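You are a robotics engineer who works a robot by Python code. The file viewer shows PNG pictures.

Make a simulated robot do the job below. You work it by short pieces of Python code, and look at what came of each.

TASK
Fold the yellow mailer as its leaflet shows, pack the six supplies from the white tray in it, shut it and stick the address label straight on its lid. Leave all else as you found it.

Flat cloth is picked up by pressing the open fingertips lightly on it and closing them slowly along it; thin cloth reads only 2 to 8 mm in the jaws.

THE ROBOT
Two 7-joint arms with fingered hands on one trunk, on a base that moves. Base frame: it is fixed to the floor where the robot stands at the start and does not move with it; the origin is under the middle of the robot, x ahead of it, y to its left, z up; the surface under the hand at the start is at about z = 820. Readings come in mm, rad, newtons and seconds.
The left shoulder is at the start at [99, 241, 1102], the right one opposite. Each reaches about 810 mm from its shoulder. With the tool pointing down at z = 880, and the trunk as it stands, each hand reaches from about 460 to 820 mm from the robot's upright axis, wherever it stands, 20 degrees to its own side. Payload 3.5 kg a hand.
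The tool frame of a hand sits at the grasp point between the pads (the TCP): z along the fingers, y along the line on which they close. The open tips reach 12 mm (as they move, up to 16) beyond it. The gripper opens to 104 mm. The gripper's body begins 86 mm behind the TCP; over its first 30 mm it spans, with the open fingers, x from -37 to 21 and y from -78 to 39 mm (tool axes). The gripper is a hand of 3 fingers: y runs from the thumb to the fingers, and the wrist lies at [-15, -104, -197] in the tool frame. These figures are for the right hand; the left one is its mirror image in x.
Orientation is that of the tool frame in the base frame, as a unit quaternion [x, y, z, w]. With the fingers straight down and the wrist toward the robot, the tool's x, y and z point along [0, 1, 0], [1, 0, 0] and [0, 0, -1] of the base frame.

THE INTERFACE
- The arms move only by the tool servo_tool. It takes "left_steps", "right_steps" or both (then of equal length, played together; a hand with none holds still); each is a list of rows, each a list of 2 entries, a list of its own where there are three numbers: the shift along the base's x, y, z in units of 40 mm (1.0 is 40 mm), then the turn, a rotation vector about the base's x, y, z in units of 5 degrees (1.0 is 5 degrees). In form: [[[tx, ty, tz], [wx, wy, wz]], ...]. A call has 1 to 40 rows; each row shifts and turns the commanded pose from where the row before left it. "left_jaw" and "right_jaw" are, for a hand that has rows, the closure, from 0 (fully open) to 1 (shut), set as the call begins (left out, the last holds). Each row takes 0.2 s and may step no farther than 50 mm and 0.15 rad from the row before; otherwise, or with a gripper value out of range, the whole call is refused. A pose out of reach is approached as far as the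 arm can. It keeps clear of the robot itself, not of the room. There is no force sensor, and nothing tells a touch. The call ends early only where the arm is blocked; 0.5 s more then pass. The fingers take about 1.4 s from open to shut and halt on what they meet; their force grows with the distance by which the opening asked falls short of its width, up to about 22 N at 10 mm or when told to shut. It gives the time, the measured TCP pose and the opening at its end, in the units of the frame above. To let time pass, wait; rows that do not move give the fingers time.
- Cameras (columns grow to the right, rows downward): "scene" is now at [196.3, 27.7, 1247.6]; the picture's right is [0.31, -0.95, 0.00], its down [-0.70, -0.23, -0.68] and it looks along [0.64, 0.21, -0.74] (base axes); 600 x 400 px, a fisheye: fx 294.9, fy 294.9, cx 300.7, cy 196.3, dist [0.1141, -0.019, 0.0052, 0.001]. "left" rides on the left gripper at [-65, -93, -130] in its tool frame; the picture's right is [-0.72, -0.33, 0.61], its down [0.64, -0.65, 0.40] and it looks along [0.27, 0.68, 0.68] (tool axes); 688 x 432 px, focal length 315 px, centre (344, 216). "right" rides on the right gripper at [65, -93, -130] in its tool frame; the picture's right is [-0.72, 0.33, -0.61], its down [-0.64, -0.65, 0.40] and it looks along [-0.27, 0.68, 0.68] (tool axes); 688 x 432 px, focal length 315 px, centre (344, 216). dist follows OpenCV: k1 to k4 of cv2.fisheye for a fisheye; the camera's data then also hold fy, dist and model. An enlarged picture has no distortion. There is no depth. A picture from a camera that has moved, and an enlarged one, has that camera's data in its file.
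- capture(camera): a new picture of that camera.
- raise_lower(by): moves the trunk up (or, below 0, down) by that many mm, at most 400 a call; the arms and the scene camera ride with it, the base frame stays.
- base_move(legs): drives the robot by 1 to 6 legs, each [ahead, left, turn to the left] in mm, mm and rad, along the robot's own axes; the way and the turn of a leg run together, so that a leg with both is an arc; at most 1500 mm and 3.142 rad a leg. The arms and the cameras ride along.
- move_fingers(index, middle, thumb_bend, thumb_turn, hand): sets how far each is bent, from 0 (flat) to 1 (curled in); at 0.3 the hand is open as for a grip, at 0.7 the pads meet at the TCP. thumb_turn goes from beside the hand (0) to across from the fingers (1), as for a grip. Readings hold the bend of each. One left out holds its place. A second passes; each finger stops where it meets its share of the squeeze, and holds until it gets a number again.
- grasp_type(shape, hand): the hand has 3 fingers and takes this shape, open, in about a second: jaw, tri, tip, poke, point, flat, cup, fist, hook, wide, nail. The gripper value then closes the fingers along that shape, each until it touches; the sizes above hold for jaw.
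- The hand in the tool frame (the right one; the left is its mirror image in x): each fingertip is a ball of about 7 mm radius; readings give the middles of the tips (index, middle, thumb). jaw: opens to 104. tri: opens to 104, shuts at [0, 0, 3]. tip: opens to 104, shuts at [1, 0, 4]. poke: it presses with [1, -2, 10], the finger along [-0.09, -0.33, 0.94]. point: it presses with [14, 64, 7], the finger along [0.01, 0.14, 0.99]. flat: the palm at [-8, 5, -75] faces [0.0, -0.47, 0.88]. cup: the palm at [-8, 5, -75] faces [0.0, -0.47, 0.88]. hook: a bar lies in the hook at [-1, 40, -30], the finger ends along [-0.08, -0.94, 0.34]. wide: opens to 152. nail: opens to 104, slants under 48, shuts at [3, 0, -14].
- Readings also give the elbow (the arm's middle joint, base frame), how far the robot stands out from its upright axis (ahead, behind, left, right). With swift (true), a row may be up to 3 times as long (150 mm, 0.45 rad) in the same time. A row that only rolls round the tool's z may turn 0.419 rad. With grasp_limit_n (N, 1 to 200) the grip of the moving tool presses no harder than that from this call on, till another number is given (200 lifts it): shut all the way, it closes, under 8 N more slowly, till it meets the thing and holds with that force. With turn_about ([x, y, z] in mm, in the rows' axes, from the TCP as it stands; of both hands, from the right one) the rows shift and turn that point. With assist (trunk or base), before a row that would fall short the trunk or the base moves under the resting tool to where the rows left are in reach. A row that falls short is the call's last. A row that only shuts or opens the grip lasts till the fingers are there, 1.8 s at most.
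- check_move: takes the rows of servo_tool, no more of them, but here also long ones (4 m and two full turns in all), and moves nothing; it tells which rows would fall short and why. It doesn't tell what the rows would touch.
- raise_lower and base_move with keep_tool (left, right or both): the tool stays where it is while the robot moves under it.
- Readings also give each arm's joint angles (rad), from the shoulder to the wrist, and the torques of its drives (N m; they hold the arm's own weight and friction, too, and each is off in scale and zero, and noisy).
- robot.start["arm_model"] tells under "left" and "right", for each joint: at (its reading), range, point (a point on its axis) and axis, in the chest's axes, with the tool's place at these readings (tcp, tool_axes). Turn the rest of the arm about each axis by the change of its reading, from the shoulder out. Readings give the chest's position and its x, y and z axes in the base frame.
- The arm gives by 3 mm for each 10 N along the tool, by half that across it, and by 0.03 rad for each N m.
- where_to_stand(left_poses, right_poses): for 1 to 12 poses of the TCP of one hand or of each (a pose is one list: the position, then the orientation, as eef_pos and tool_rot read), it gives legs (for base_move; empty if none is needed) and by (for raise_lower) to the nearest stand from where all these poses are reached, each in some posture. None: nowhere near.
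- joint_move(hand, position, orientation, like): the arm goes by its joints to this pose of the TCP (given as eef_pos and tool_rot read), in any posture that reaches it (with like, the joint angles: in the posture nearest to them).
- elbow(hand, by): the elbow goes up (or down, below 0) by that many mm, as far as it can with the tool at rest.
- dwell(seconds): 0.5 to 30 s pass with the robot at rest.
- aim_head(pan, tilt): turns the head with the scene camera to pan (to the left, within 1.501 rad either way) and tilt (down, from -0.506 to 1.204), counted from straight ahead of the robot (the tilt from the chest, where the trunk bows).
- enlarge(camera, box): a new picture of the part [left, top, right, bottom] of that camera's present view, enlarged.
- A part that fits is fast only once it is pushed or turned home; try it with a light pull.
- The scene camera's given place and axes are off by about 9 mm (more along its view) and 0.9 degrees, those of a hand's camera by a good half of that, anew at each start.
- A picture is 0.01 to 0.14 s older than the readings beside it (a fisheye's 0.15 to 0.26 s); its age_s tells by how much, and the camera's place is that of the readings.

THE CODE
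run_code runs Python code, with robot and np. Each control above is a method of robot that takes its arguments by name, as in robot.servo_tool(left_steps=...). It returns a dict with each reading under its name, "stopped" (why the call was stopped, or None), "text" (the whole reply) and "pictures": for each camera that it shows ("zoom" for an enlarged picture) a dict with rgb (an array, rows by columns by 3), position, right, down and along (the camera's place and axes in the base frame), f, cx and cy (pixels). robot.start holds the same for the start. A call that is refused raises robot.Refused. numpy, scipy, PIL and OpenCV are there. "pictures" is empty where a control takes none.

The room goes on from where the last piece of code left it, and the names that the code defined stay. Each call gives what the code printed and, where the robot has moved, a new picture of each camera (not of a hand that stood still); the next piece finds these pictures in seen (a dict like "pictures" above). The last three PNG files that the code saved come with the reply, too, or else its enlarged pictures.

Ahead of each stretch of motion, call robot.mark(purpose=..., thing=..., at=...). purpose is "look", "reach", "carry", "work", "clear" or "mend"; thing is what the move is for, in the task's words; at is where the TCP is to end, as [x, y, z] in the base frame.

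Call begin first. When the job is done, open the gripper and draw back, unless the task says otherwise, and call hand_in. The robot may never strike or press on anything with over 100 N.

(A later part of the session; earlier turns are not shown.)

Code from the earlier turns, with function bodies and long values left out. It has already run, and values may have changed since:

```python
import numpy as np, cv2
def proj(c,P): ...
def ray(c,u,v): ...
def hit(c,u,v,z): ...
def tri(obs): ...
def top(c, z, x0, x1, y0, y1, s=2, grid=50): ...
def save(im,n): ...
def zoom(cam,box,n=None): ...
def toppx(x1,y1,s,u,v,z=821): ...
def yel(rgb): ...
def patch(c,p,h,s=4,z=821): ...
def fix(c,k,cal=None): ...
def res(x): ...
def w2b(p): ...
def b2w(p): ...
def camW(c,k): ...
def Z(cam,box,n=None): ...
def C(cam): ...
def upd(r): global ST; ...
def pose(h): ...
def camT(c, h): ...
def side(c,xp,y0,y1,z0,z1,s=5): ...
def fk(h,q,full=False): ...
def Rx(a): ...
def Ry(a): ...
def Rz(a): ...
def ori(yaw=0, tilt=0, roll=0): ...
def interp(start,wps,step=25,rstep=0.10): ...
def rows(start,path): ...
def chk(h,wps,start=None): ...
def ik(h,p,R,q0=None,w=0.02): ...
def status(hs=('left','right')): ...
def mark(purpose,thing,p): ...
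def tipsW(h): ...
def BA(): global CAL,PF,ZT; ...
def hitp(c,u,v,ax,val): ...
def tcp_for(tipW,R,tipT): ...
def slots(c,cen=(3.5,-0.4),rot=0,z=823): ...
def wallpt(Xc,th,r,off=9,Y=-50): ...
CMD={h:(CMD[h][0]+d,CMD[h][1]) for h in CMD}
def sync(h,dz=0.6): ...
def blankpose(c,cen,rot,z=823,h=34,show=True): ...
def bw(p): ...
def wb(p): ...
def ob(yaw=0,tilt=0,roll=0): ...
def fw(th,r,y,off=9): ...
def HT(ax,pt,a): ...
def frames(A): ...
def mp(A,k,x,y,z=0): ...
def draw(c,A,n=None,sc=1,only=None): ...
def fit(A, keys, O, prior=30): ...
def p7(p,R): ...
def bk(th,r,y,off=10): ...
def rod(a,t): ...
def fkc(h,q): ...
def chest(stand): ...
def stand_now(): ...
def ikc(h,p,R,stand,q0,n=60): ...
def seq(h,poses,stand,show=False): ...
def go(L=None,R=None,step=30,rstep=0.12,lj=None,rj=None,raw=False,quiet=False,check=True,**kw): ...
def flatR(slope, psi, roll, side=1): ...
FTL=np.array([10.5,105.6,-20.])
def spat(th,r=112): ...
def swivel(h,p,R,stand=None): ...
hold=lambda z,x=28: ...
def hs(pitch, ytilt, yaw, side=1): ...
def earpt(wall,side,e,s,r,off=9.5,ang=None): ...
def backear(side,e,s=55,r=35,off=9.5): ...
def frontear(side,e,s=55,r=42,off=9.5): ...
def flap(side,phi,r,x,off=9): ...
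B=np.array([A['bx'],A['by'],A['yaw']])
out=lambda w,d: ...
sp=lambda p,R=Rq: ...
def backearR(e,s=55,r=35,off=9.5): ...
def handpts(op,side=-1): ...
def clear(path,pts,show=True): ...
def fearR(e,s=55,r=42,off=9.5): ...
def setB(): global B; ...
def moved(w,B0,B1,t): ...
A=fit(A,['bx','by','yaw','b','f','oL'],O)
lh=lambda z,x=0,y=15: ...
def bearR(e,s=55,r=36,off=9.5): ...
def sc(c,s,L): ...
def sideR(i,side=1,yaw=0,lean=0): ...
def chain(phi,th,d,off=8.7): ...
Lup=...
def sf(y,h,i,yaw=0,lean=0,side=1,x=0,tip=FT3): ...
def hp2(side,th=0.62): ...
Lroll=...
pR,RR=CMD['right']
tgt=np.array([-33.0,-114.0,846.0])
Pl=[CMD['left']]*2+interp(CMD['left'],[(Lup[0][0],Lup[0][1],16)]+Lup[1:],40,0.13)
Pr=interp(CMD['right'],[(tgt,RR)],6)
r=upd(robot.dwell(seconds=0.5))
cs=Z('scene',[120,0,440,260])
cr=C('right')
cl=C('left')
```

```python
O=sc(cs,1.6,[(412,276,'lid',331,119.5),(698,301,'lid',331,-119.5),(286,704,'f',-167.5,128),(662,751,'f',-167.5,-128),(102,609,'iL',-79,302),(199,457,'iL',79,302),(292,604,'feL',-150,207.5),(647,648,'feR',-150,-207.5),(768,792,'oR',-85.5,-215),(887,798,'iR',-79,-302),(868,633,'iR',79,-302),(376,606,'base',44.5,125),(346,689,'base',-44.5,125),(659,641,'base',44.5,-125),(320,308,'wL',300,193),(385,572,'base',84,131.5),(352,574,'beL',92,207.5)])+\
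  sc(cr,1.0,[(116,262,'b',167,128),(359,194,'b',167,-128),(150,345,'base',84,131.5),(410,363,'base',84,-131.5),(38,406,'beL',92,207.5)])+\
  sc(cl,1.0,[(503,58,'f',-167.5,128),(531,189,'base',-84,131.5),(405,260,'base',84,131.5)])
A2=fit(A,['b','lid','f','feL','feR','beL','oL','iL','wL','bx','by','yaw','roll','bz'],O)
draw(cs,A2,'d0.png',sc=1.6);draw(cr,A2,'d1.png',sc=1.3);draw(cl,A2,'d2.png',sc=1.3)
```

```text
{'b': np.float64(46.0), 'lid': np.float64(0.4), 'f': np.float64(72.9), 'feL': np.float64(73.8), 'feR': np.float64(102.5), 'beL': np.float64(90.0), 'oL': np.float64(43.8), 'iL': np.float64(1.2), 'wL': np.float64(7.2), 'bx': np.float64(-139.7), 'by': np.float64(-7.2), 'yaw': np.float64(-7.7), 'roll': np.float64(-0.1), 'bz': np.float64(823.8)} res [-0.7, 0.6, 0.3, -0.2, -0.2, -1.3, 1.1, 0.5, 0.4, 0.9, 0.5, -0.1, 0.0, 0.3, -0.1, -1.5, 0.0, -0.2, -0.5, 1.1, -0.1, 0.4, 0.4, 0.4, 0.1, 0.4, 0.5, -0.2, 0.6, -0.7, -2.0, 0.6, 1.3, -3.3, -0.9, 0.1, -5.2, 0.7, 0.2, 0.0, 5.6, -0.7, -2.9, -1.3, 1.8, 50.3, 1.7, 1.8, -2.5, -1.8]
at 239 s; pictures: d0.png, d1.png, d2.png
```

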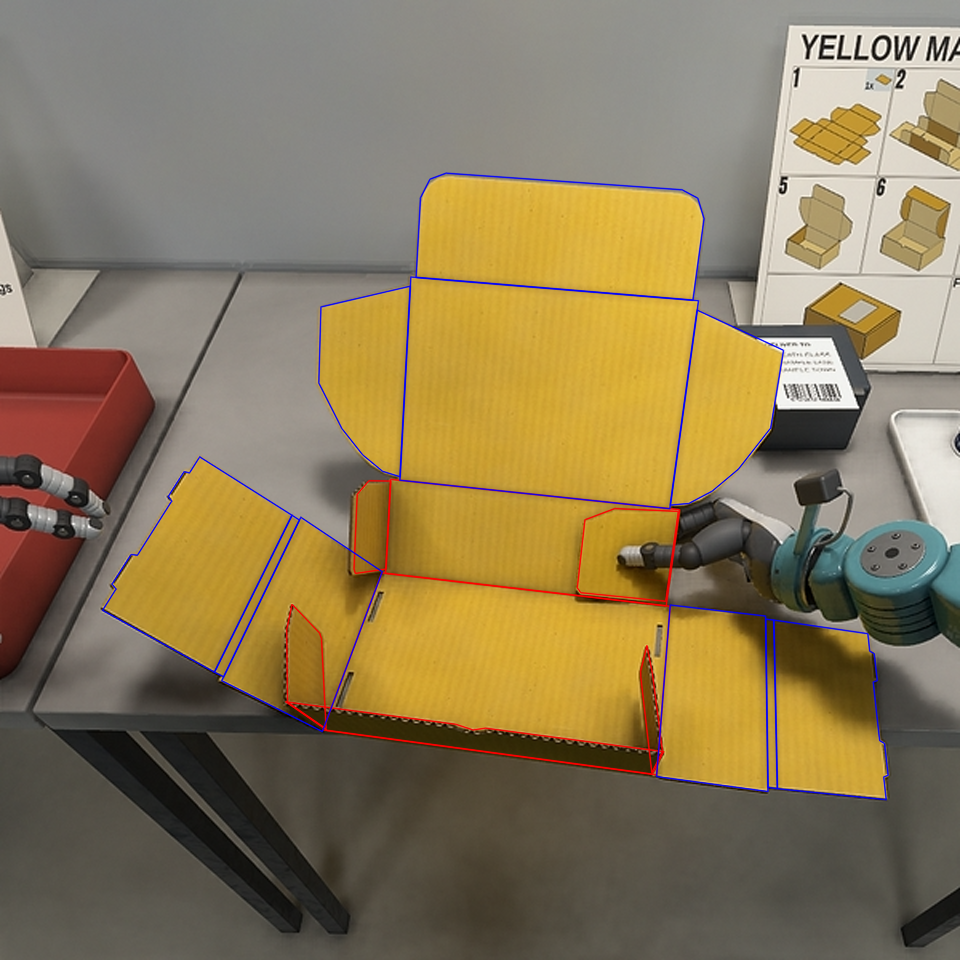

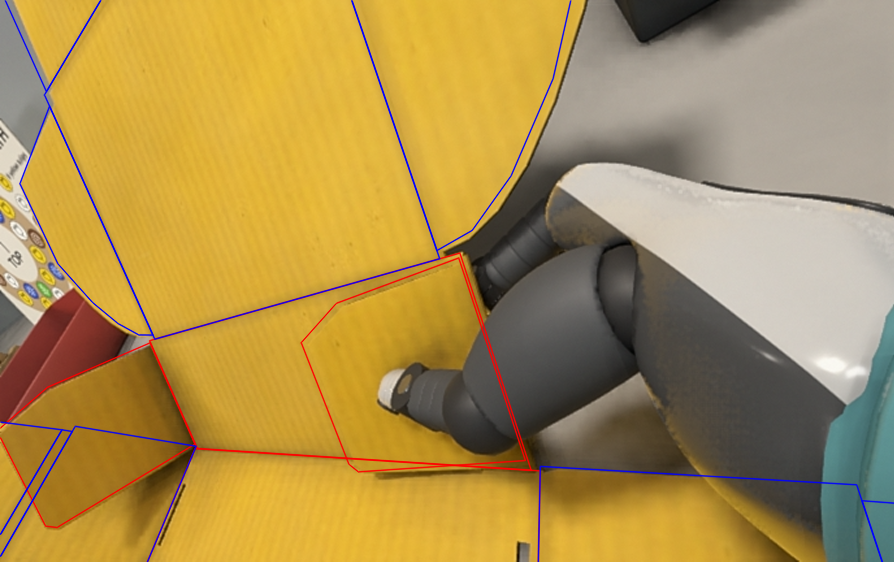

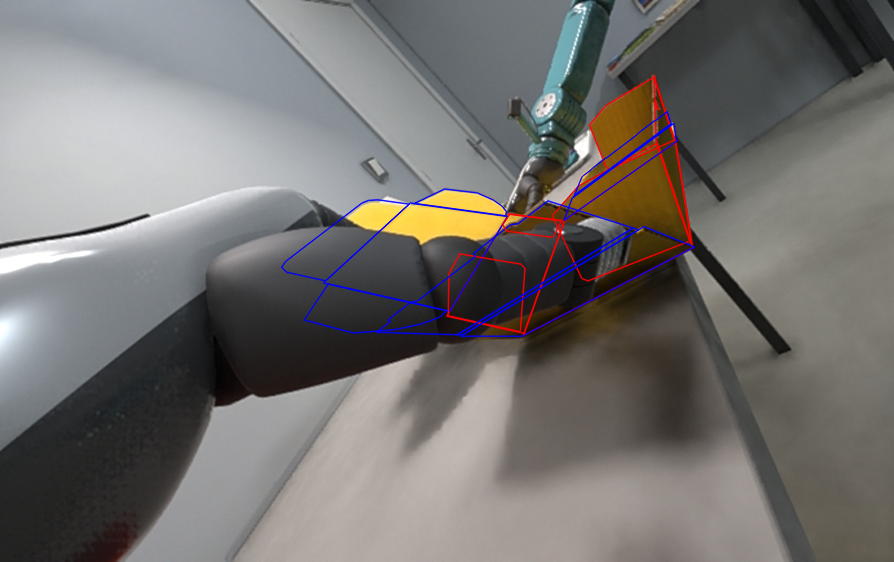

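```python
A.update(A2);A['bz']=821.5;A['roll']=0;setB()
p0,R0_=CMD['right'];ty=R0_[:,1]
w1=(p0-48*ty+[0,0,9],R0_)
w2=(w1[0]+Rz(B[2])@np.array([-4,-62,6.]),R0_)
Rg=Rz(3)@hs(15,6,0,-1)
w3=(bw([30,-168,821.5+128]),Rg)
for w in (w1,w2,w3): print(wb(w[0]).round(),(wb(w[0]+w[1]@[-11,59,4])-[0,0,821.5]).round(),(wb(w[0]+w[1]@[0,-60,2])-[0,0,821.5]).round())
clear(interp(CMD['right'],[w1,w2,w3],10),handpts(104,-1));print(np.round(seq('right',[w1,w2,w3],stand_now()),2))
mark('clear','mailer back right ear',w2[0])
go(R=[(w1[0],w1[1],8.5),(w2[0],w2[1],21)],rj=0.0,quiet=True)
mark('reach','mailer right ears',w3[0])
go(R=[(w3[0],w3[1],30)])
r=upd(robot.grasp_type(shape='wide',hand='right'));status(('right',))
cs=Z('scene',[120,0,440,260]);cr=C('right');cl=C('left')
save(cv2.resize(cs['rgb'],None,fx=1.6,fy=1.6,interpolation=cv2.INTER_CUBIC),'d0.png')
```

```text
[ 75. -91. 871.] [127. -91.  19.] [ 18. -88.  68.]
[  71. -153.  877.] [ 123. -153.   25.] [  14. -150.   74.]
[  30. -168.  950.] [  90. -162.  122.] [ -30. -171.  121.]
{'table': (-8, 'mid', 0)}
[0.49 0.71 0.59]
right p [-132.1, -179.2, 947.6] err [0.4, -1.5, -1.9] [-0.3, 0.0, 0.1] w 98.6 bend [0.3, 0.3, 0.34, 0.97]
   tipsW [[-73.9, -177.4, 958.3], [-72.2, -181.2, 942.5], [-190.5, -174.2, 941.2]] tipsT [[5.9, 58.8, 3.4], [-10.4, 59.1, 4.0], [0.0, -58.9, 2.0]]
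   q [0.57, 1.02, -0.82, 1.93, 2.15, -0.11, 0.14] tq [7.74, 6.07, 5.94, 2.94, 0.16, 0.28, -0.05] elb [-469.0, -531.0, 1024.0]
right p [-132.2, -179.2, 947.7] err [0.3, -1.5, -1.8] [-0.0, 0.2, 0.2] w 149.3 bend [0.15, 0.19, 0.0, 1.0]
   tipsW [[-53.2, -194.1, 964.8], [-53.8, -196.0, 947.5], [-216.9, -187.1, 943.0]] tipsT [[6.0, 81.0, -12.8], [-11.0, 78.8, -10.2], [0.3, -84.2, -12.8]]
   q [0.57, 1.02, -0.82, 1.93, 2.16, -0.11, 0.14] tq [8.16, 5.98, 5.69, 2.99, 0.11, 0.36, -0.03] elb [-469.0, -533.0, 1022.0]
at 245 s; pictures: scene, right, left, d0.png
```

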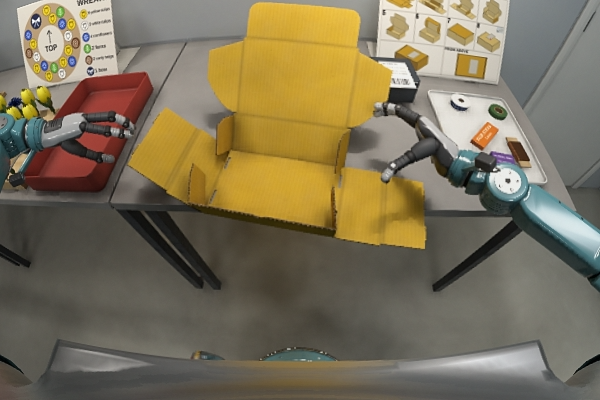

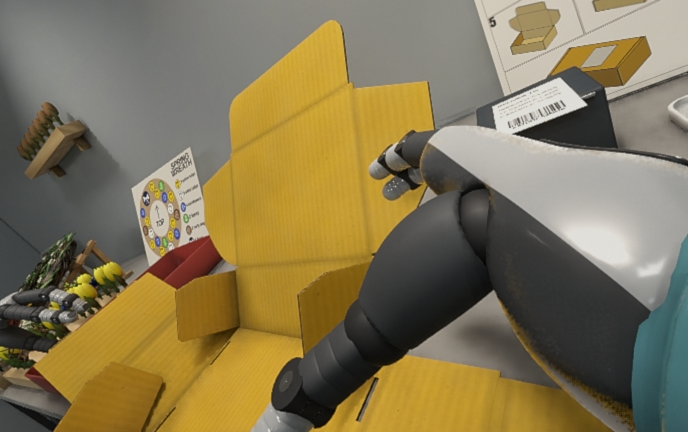

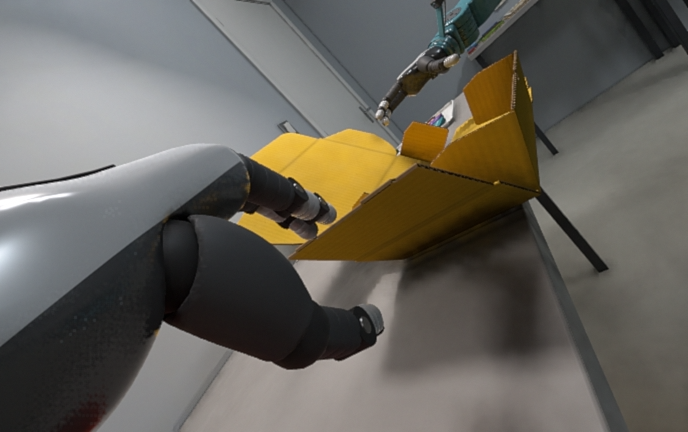

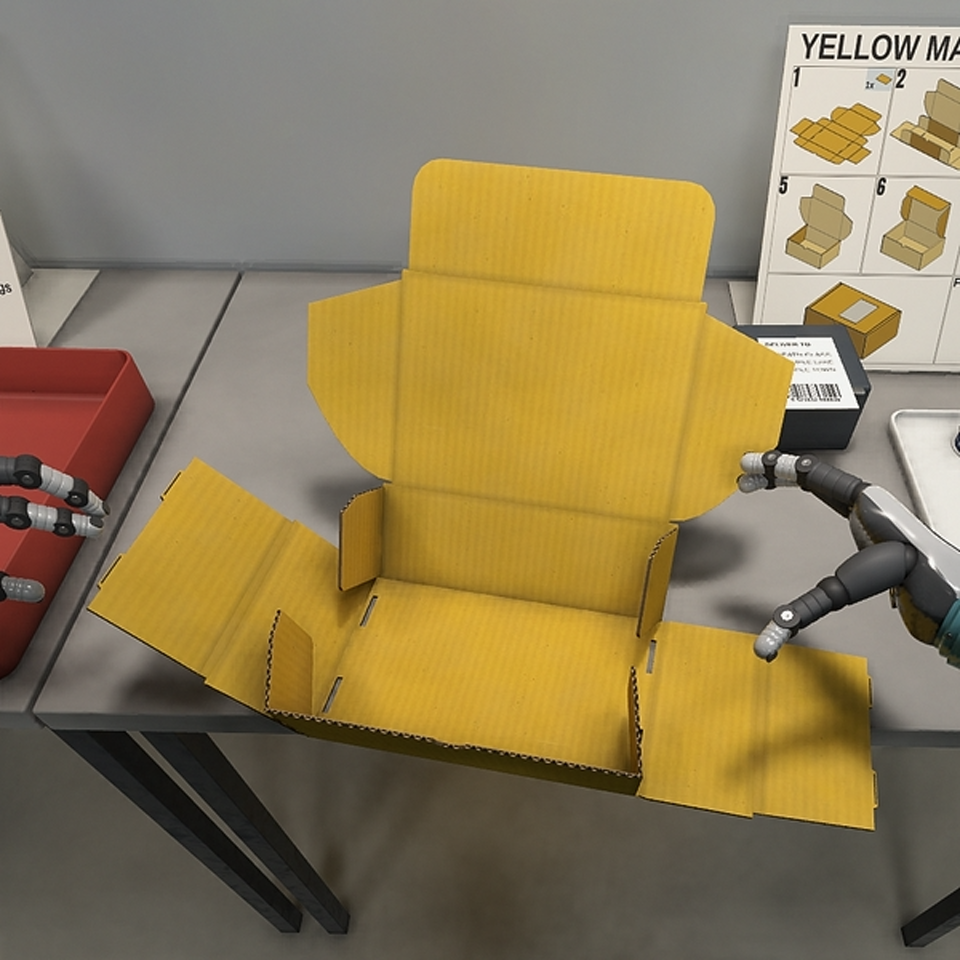

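```python
status(('left',))
O=sc(cs,1.6,[(403,269,'lid',331,119.5),(706,303,'lid',331,-119.5),(266,711,'f',-167.5,128),(641,777,'f',-167.5,-128),(87,608,'iL',-79,302),(193,457,'iL',79,302),(278,610,'feL',-150,207.5),(634,667,'feR',-150,-207.5),(752,818,'oR',-85.5,-215),(874,829,'iR',-79,-302),(866,658,'iR',79,-302),(369,611,'base',44.5,125),(333,694,'base',-44.5,125),(652,657,'base',44.5,-125),(309,303,'wL',300,193),(379,577,'base',84,131.5),(342,591,'beL',92,207.5),(341,513,'beL',150,207.5),(637,636,'beR',92,-207.5),(650,559,'beR',150,-207.5),(794,362,'wR',300,-193)])+\
  sc(cr,1.0,[(237,266,'b',167,128),(239,326,'base',84,131.5),(298,294,'beR',150,-207.5),(314,277,'beR',162,-183),(176,290,'beL',150,207.5),(428,81,'wR',300,-193),(500,371,'oR',85.5,-215),(368,400,'base',44.5,-125)])+\
  sc(cl,1.0,[(516,50,'f',-167.5,128),(541,190,'base',-84,131.5),(405,260,'base',84,131.5),(463,92,'feL',-150,207.5)])
A2=fit(A,['b','lid','f','feL','feR','beL','beR','oL','iL','wL','wR','bx','by','yaw','roll','pitch','bz'],O)
draw(cs,A2,'d0.png',sc=1.6);draw(cr,A2,'d1.png',sc=1.3);draw(cl,A2,'d2.png',sc=1.3)
```

```text
left p [-128.9, 325.8, 923.6] err [1.7, -0.9, -0.9] [0.4, -0.2, -0.2] w 60.4 bend [0.31, 0.3, 0.47, 1.0]
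   tipsW [[-120.7, 277.0, 953.6], [-102.9, 280.1, 953.0], [-134.6, 337.6, 910.4]] tipsT [[-6.7, 57.4, 3.2], [11.2, 59.0, 5.1], [-1.9, -18.2, 3.4]]
   q [0.8, 0.96, -0.44, 1.03, 2.26, -1.49, -1.55] tq [6.68, 6.05, 6.23, 3.29, 0.68, 0.06, 0.11] elb [-444.0, 433.0, 1043.0]
{'b': np.float64(54.8), 'lid': np.float64(0.9), 'f': np.float64(68.5), 'feL': np.float64(75.4), 'feR': np.float64(103.2), 'beL': np.float64(87.5), 'beR': np.float64(104.0), 'oL': np.float64(41.9), 'iL': np.float64(0.7), 'wL': np.float64(5.7), 'wR': np.float64(-8.0), 'bx': np.float64(-150.1), 'by': np.float64(0.3), 'yaw': np.float64(-10.2), 'roll': np.float64(0.5), 'pitch': np.float64(0.8), 'bz': np.float64(824.0)} res [-0.4, 0.4, 1.6, 1.5, -0.6, 1.2, 2.5, 2.6, -0.3, -0.3, 1.2, 0.7, 0.3, -0.8, -0.0, -0.2, 1.6, -1.5, 0.7, 0.2, -0.5, 0.6, 0.6, -0.1, 0.5, -0.5, 0.7, 0.0, 0.2, -0.7, -1.0, 0.0, -0.4, -2.7, 1.1, 0.3, 0.2, -1.6, 0.1, 0.1, 0.3, 0.8, -3.5, 1.7, -1.2, 1.1, -2.1, 0.2, 9.1, -4.5, -2.9, 0.8, -1.1, 1.9, -1.1, 0.4, -0.1, -1.9, 1.0, 51.2, -3.0, 0.1, 0.3, -2.9, -34.8, 64.3]
at 245 s; pictures: d0.png, d1.png, d2.png
```

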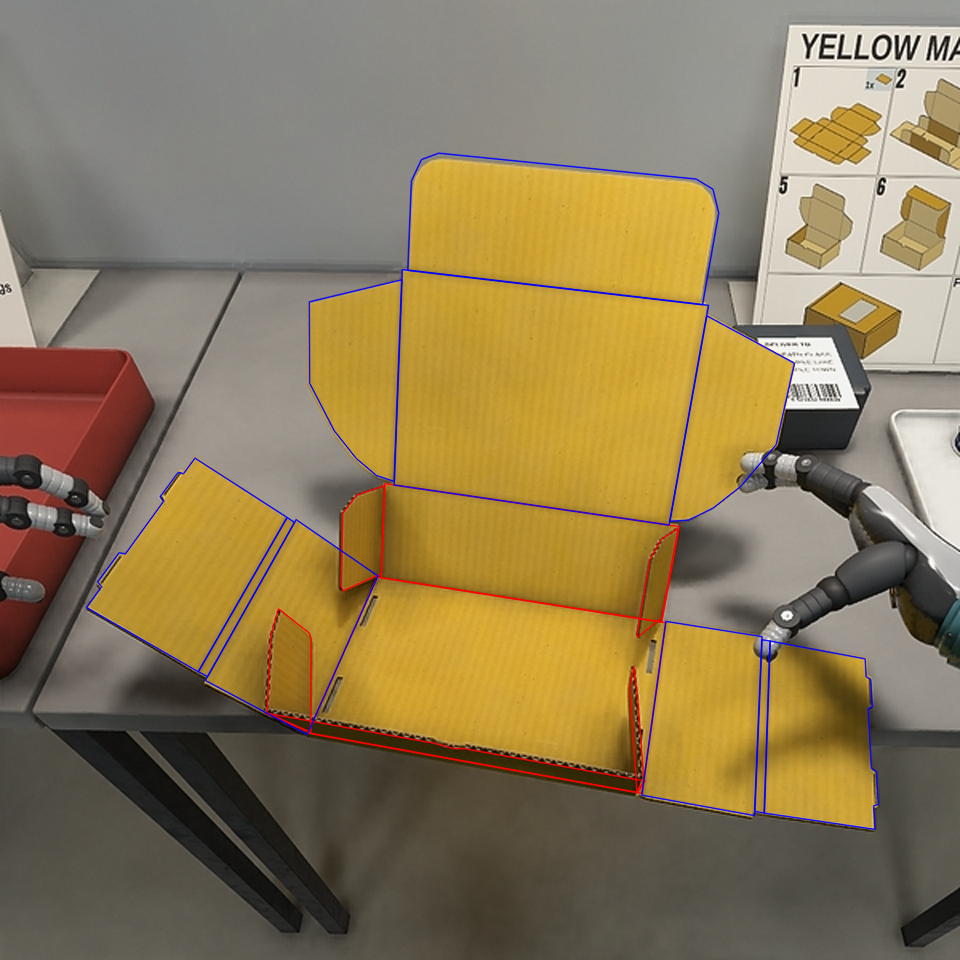

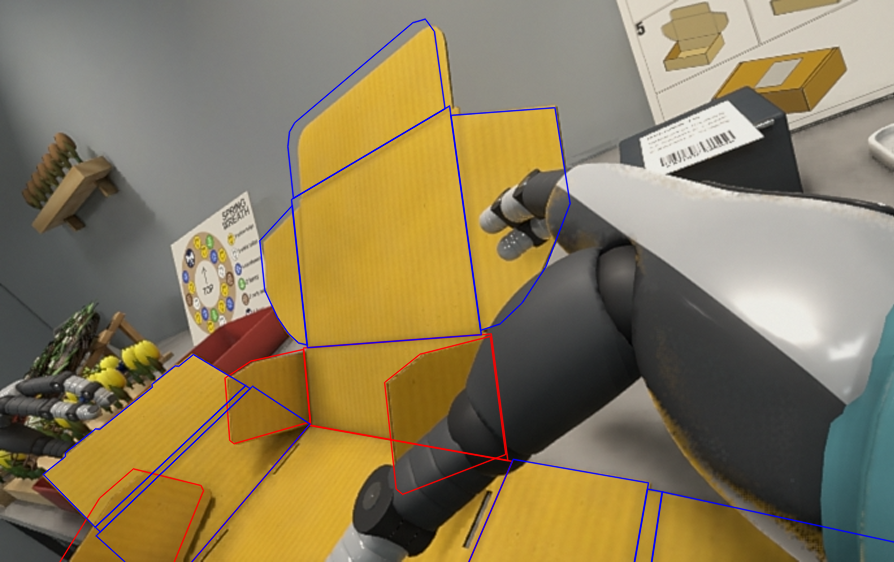

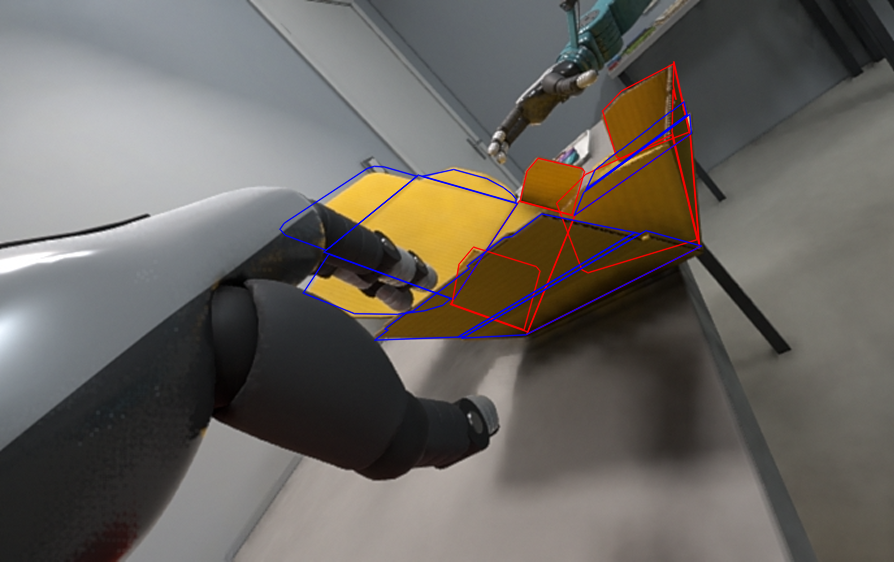

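```python
A.update(A2);A.update(bz=821.5,roll=0,pitch=0);setB()
Rg=hs(15,4.5,0,-1);MW=np.array([-11,78.8,-10.2]);TW=np.array([0.3,-84.2,-12.8])
def eg(x,y,h,R=None): R=Rg if R is None else R;return (tcp_for(bw([x,y,821.5+h]),R,(MW+TW)/2),R)
g1=eg(12,-118,118);g2=eg(12,-101,107);g3=eg(12,-100,94)
for w in (g1,g2,g3): print((wb(w[0]+w[1]@MW)-[0,0,821.5]).round(1),(wb(w[0]+w[1]@TW)-[0,0,821.5]).round(1))
for k,xy in (('beR',(162,-183)),('beR',(150,-207.5)),('feR',(-162,-183)),('feR',(-150,-207.5)),('wR',(173,-135)),('wR',(185,-153))): print(k,(wb(mp(A,k,*xy))-[0,0,821.5]).round(1))
print(np.round(seq('right',[g1,g2,g3],stand_now()),2))
mark('reach','mailer right ears',g3[0])
go(R=[(g1[0],g1[1],25),(g2[0],g2[1],12)])
cs=Z('scene',[280,100,420,240],'z1.png');cl=Z('left',[360,20,560,170],'z2.png')
```

```text
[  93.7 -116.5  118.4] [ -69.7 -119.5  117.6]
[ 93.7 -99.5 107.4] [ -69.7 -102.5  106.6]
[ 93.7 -98.5  94.4] [ -69.7 -101.5   93.6]
beR [  85.  -114.1   94.8]
beR [  58.6 -108.1   98.7]
feR [ -62.4 -114.9   92.4]
feR [ -35.8 -109.3   90. ]
wR [ 137.  -134.8   71.5]
wR [ 145.9 -152.7   80. ]
[0.43 0.47 0.5 ]
right p [-152.6, -89.8, 930.3] err [-0.8, -0.5, -0.6] [0.1, 0.1, -0.2] w 152.3 bend [0.14, 0.16, 0.0, 1.0]
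   tipsW [[-73.9, -115.9, 945.7], [-72.8, -118.3, 929.3], [-237.1, -90.1, 928.1]] tipsT [[5.6, 82.8, -15.2], [-10.9, 83.0, -13.1], [0.3, -83.3, -14.4]]
   q [1.0, 0.91, -1.5, 2.06, 2.42, 0.48, -0.04] tq [9.51, 3.54, 5.56, 3.15, -0.33, 0.15, -0.04] elb [-404.0, -508.0, 1036.0]
at 246 s; pictures: scene, right, z1.png, z2.png
```

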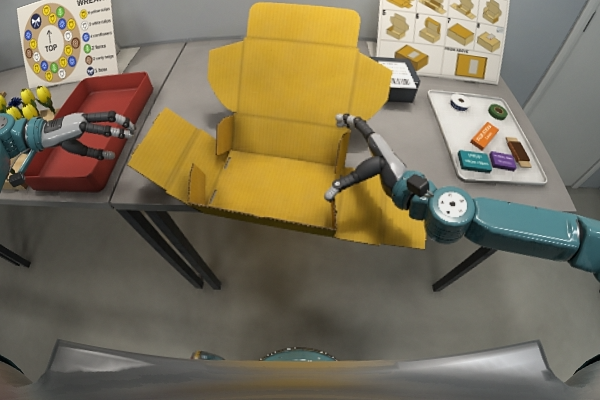

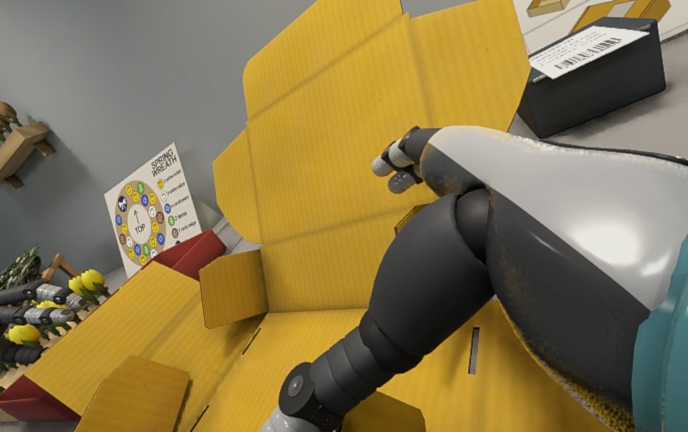

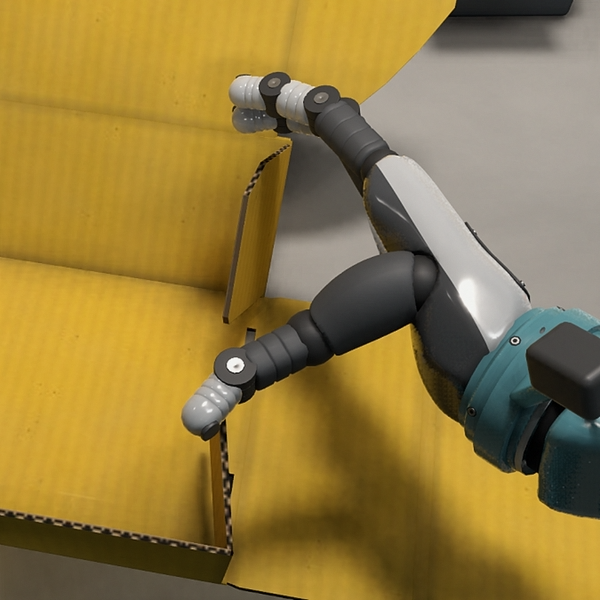

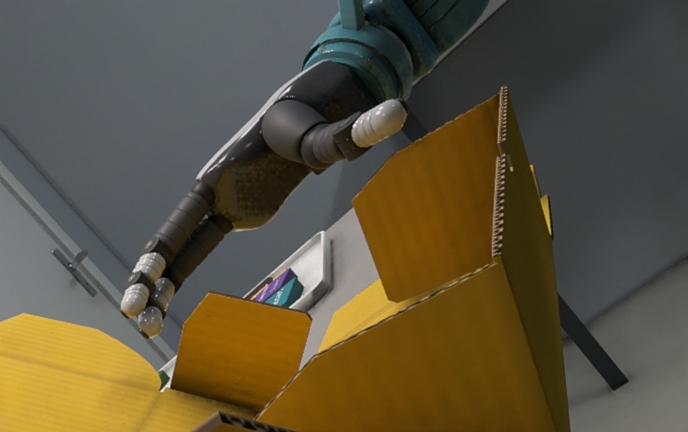

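```python
g3=eg(5,-99,94.5)
go(R=[(g3[0],g3[1],7)])
cs=Z('scene',[280,100,420,240],'z1.png');cl=Z('left',[360,20,560,170],'z2.png')
print((wb(tipsW('right')[1])-[0,0,821.5]).round(1),(wb(tipsW('right')[2])-[0,0,821.5]).round(1))
```

```text
right p [-157.5, -86.5, 918.6] err [0.8, -0.5, 0.2] [0.2, 0.2, -0.2] w 152.3 bend [0.14, 0.16, 0.0, 1.0]
   tipsW [[-78.7, -112.7, 933.8], [-77.7, -115.1, 917.4], [-242.0, -86.9, 916.6]] tipsT [[5.6, 82.8, -15.2], [-10.9, 83.0, -13.1], [0.3, -83.3, -14.4]]
   q [0.96, 0.9, -1.49, 2.04, 2.37, 0.48, -0.02] tq [8.7, 2.7, 5.46, 3.11, -0.5, 0.27, -0.04] elb [-404.0, -507.0, 1030.0]
[  91.7 -100.8   95.9] [ -75.  -102.    95.1]
at 247 s; pictures: scene, right, z1.png, z2.png
```

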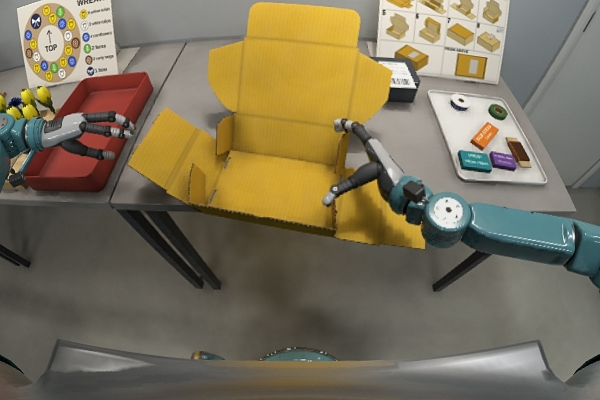

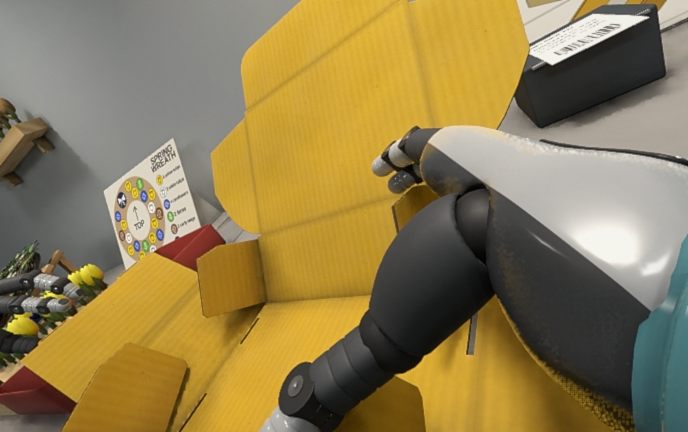

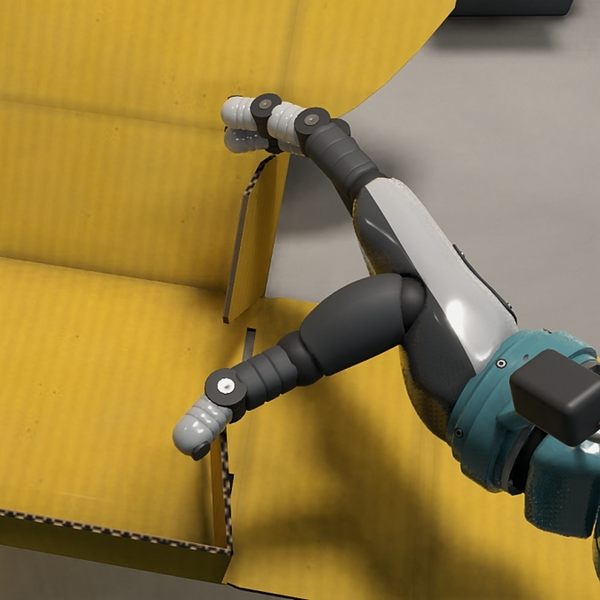

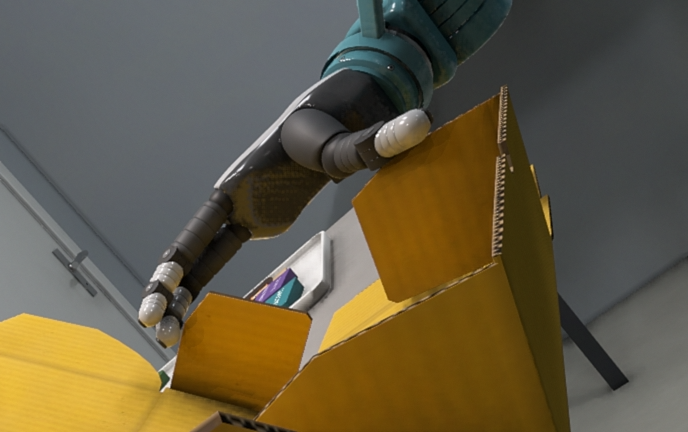

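```python
mark('work','mailer front and back walls',eg(-5,-112,80)[0])
g4=eg(5,-99,91);go(R=[g4],quiet=True)
g5=(g4[0]+Rz(B[2])@np.array([-5,-8,1.]),Rg)
go(R=[(g5[0],g5[1],1.9)],rj=0.3)
def look2():
    global cs,cl
    cs=Z('scene',[280,100,420,240],'z1.png');cl=Z('left',[360,20,560,170],'z2.png')
    print((wb(tipsW('right')[1])-[0,0,821.5]).round(1),(wb(tipsW('right')[2])-[0,0,821.5]).round(1))
look2()
```

```text
right p [-165.1, -94.8, 915.5] err [-0.5, -1.7, -0.4] [0.1, 0.3, -0.1] w 122.0 bend [0.36, 0.2, 0.16, 1.0]
   tipsW [[-116.5, -95.6, 923.7], [-91.4, -118.5, 913.0], [-219.9, -83.7, 913.3]] tipsT [[6.4, 48.6, 5.4], [-10.6, 76.2, -9.3], [2.2, -55.9, 1.7]]
   q [0.93, 0.92, -1.48, 2.06, 2.34, 0.48, -0.0] tq [7.99, 4.18, 4.04, 3.27, -0.23, -0.04, -0.15] elb [-414.0, -510.0, 1032.0]
[  78.8 -106.5   91.5] [-53.8 -95.1  91.8]
at 250 s; pictures: scene, right, z1.png, z2.png
```

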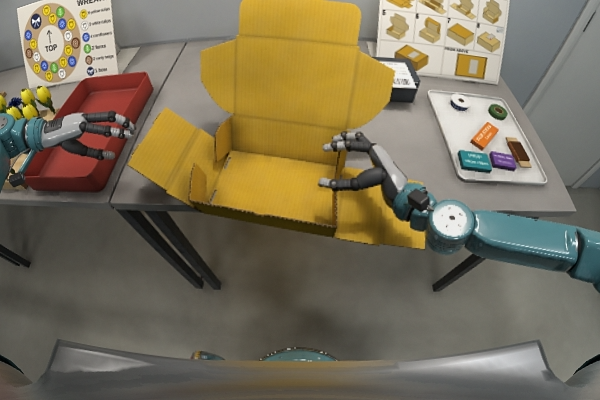

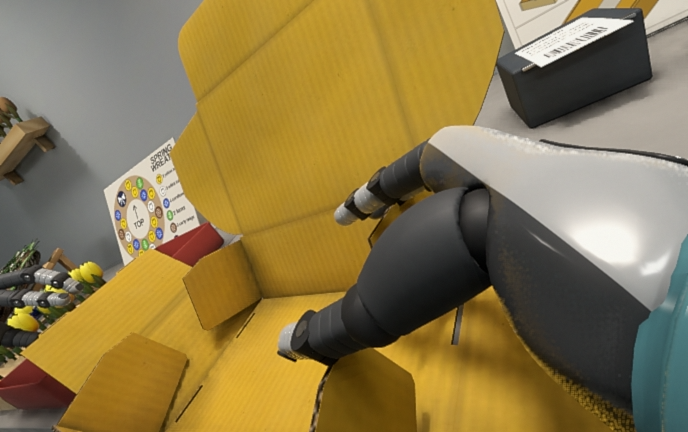

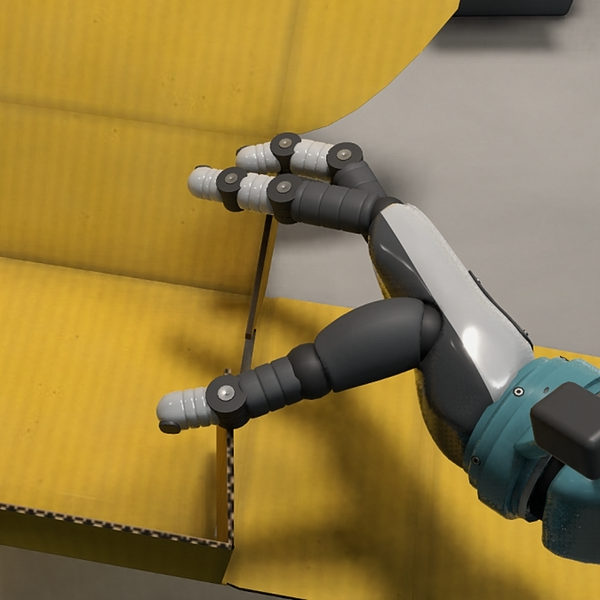

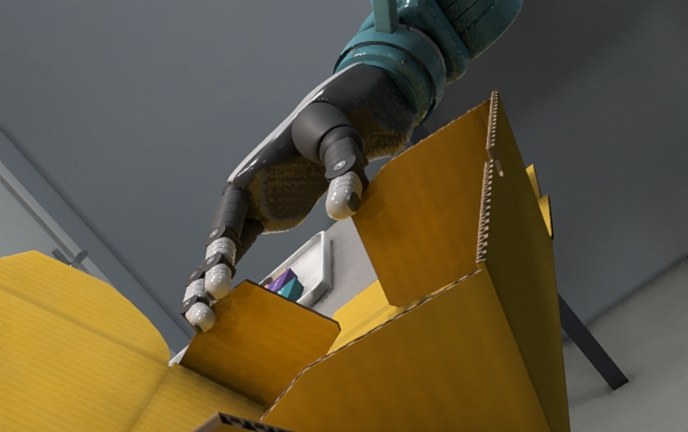

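```python
r=robot.check_move(right_steps=[[[0,0,0],[0,0,0]]]);print(r['text'][:300])
cs=Z('scene',[280,100,420,240]);cl=Z('left',[360,20,560,170]);cr=C('right')
save(cs['rgb'],'z1.png');save(cv2.resize(cl['rgb'],None,fx=1.5,fy=1.5,interpolation=cv2.INTER_CUBIC),'z2.png')
```

```text
every row is in reach
right fingertips at the last pose, as now bent (base frame): [[440.0, 270.0, 925.0], [438.0, 271.0, 908.0], [334.0, 326.0, 910.0]]
at 250 s; pictures: scene, right, z1.png, z2.png
```

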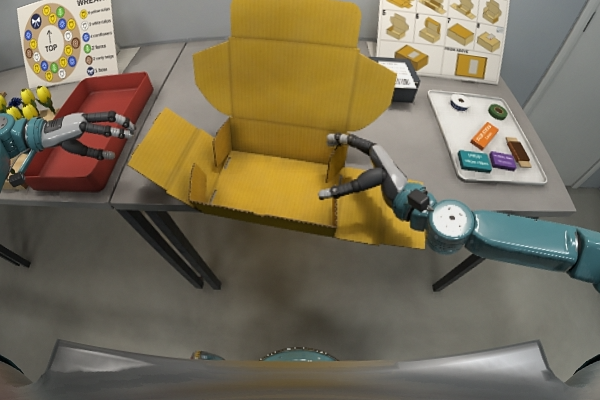

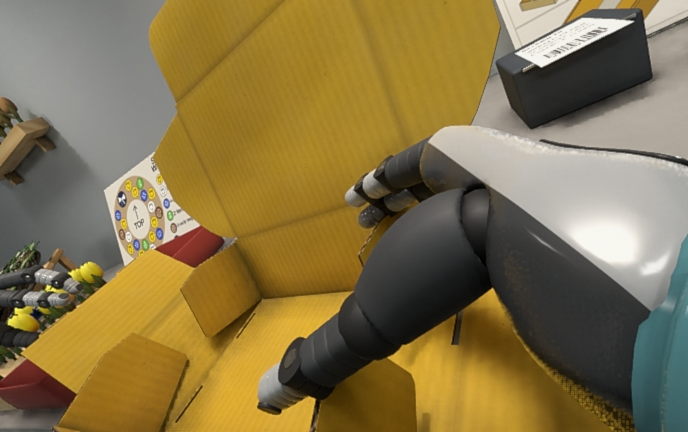

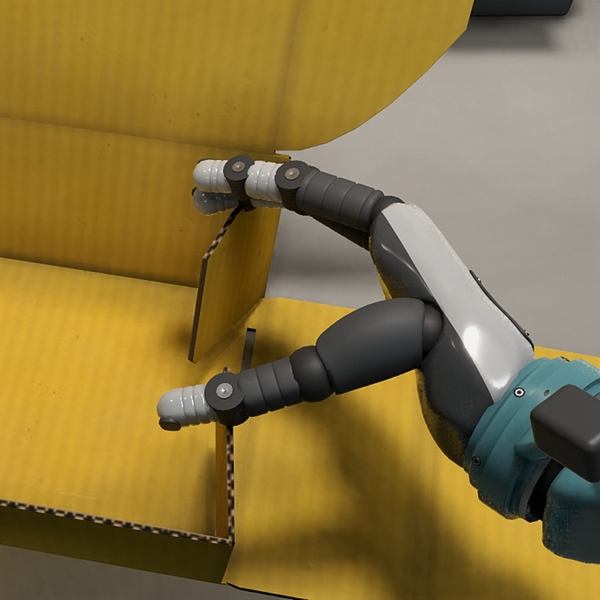

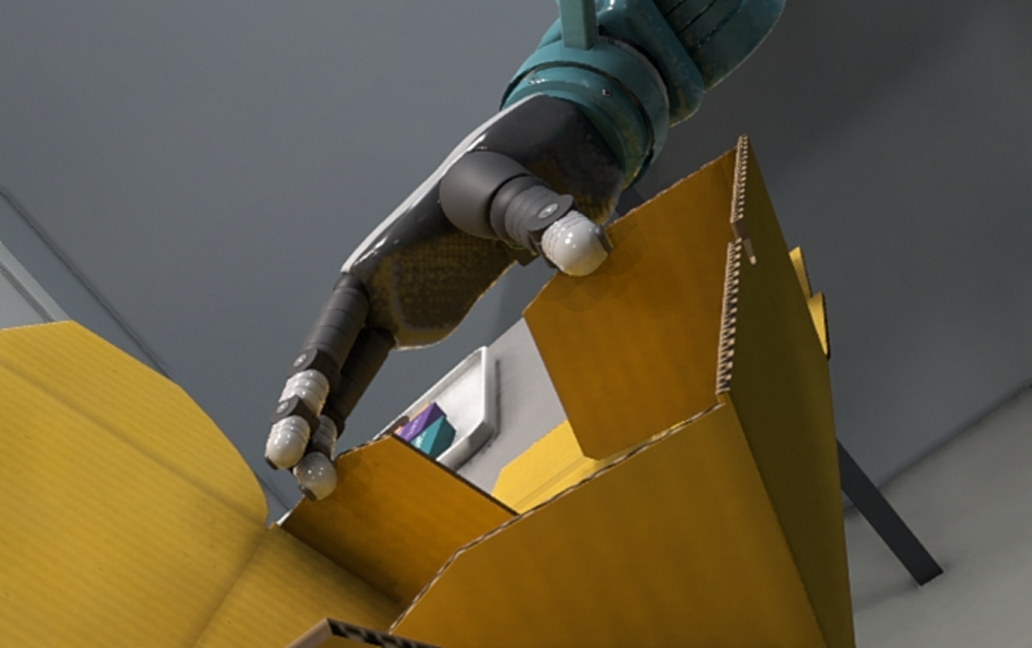

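```python
p,R=CMD['right']
g6=(p+Rz(B[2])@np.array([0,-5,-8.]),R)
go(R=[(p+[0,0,-3],R),(g6[0],R,0.8)],rj=0.47)
look2()
```

```text
right p [-163.6, -97.0, 911.9] err [1.9, 1.0, 4.0] [-0.0, -0.4, -0.0] w 80.9 bend [0.4, 0.4, 0.39, 0.97]
   tipsW [[-117.8, -98.6, 920.4], [-117.6, -103.2, 905.8], [-206.9, -84.6, 911.3]] tipsT [[6.0, 46.0, 4.2], [-9.3, 45.7, 3.6], [4.4, -44.6, 4.4]]
   q [0.9, 0.93, -1.46, 2.04, 2.29, 0.46, 0.03] tq [2.82, 6.04, 0.33, 0.13, 0.35, -0.52, -0.28] elb [-420.0, -511.0, 1028.0]
[ 50.3 -96.1  84.3] [-40.8 -93.6  89.8]
at 253 s; pictures: scene, right, z1.png, z2.png
```

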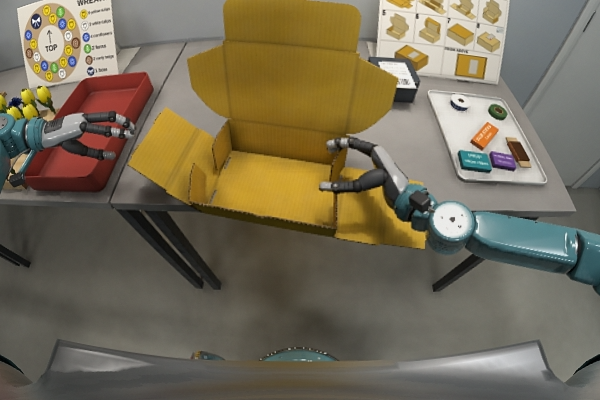

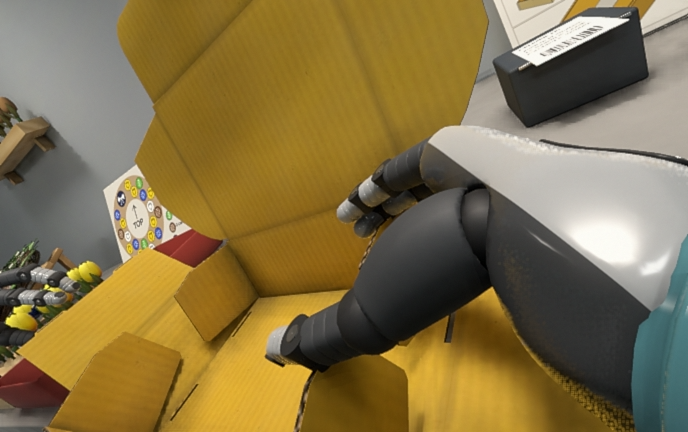

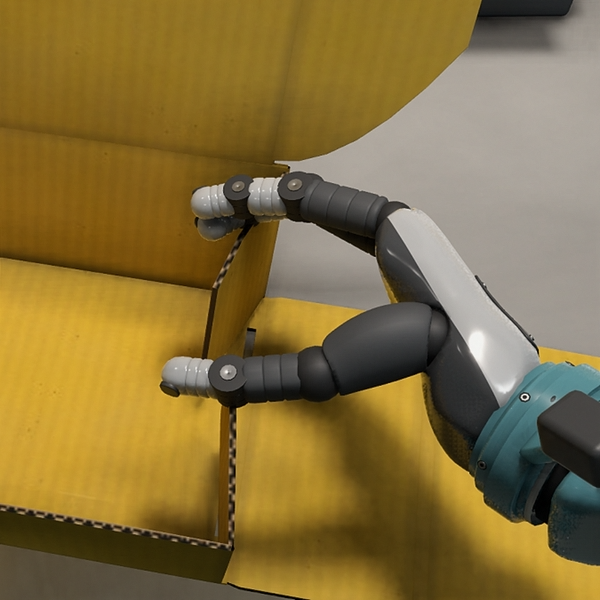

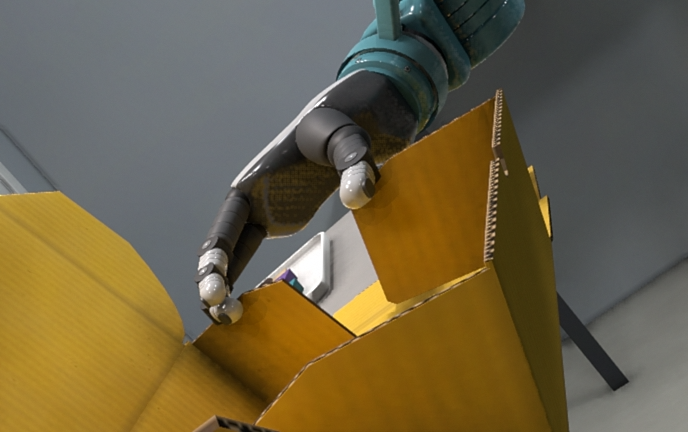

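```python
r=robot.check_move(right_steps=[[[0,0,0],[0,0,0]]]);print(r['text'][:300])
cs=Z('scene',[170,90,410,270]);cl=Z('left',[340,20,580,260]);cr=C('right')
A3=dict(A2);A3.update(b=85,f=70,beR=112,feR=97)
draw(cs,A3,'d0.png',sc=1.6);draw(cl,A3,'d1.png',sc=1.5);draw(cr,A3,'d2.png',sc=1.5)
```

```text
every row is in reach
right fingertips at the last pose, as now bent (base frame): [[426.0, 274.0, 915.0], [425.0, 270.0, 900.0], [347.0, 318.0, 907.0]]
at 253 s; pictures: scene, d0.png, d1.png, d2.png
```

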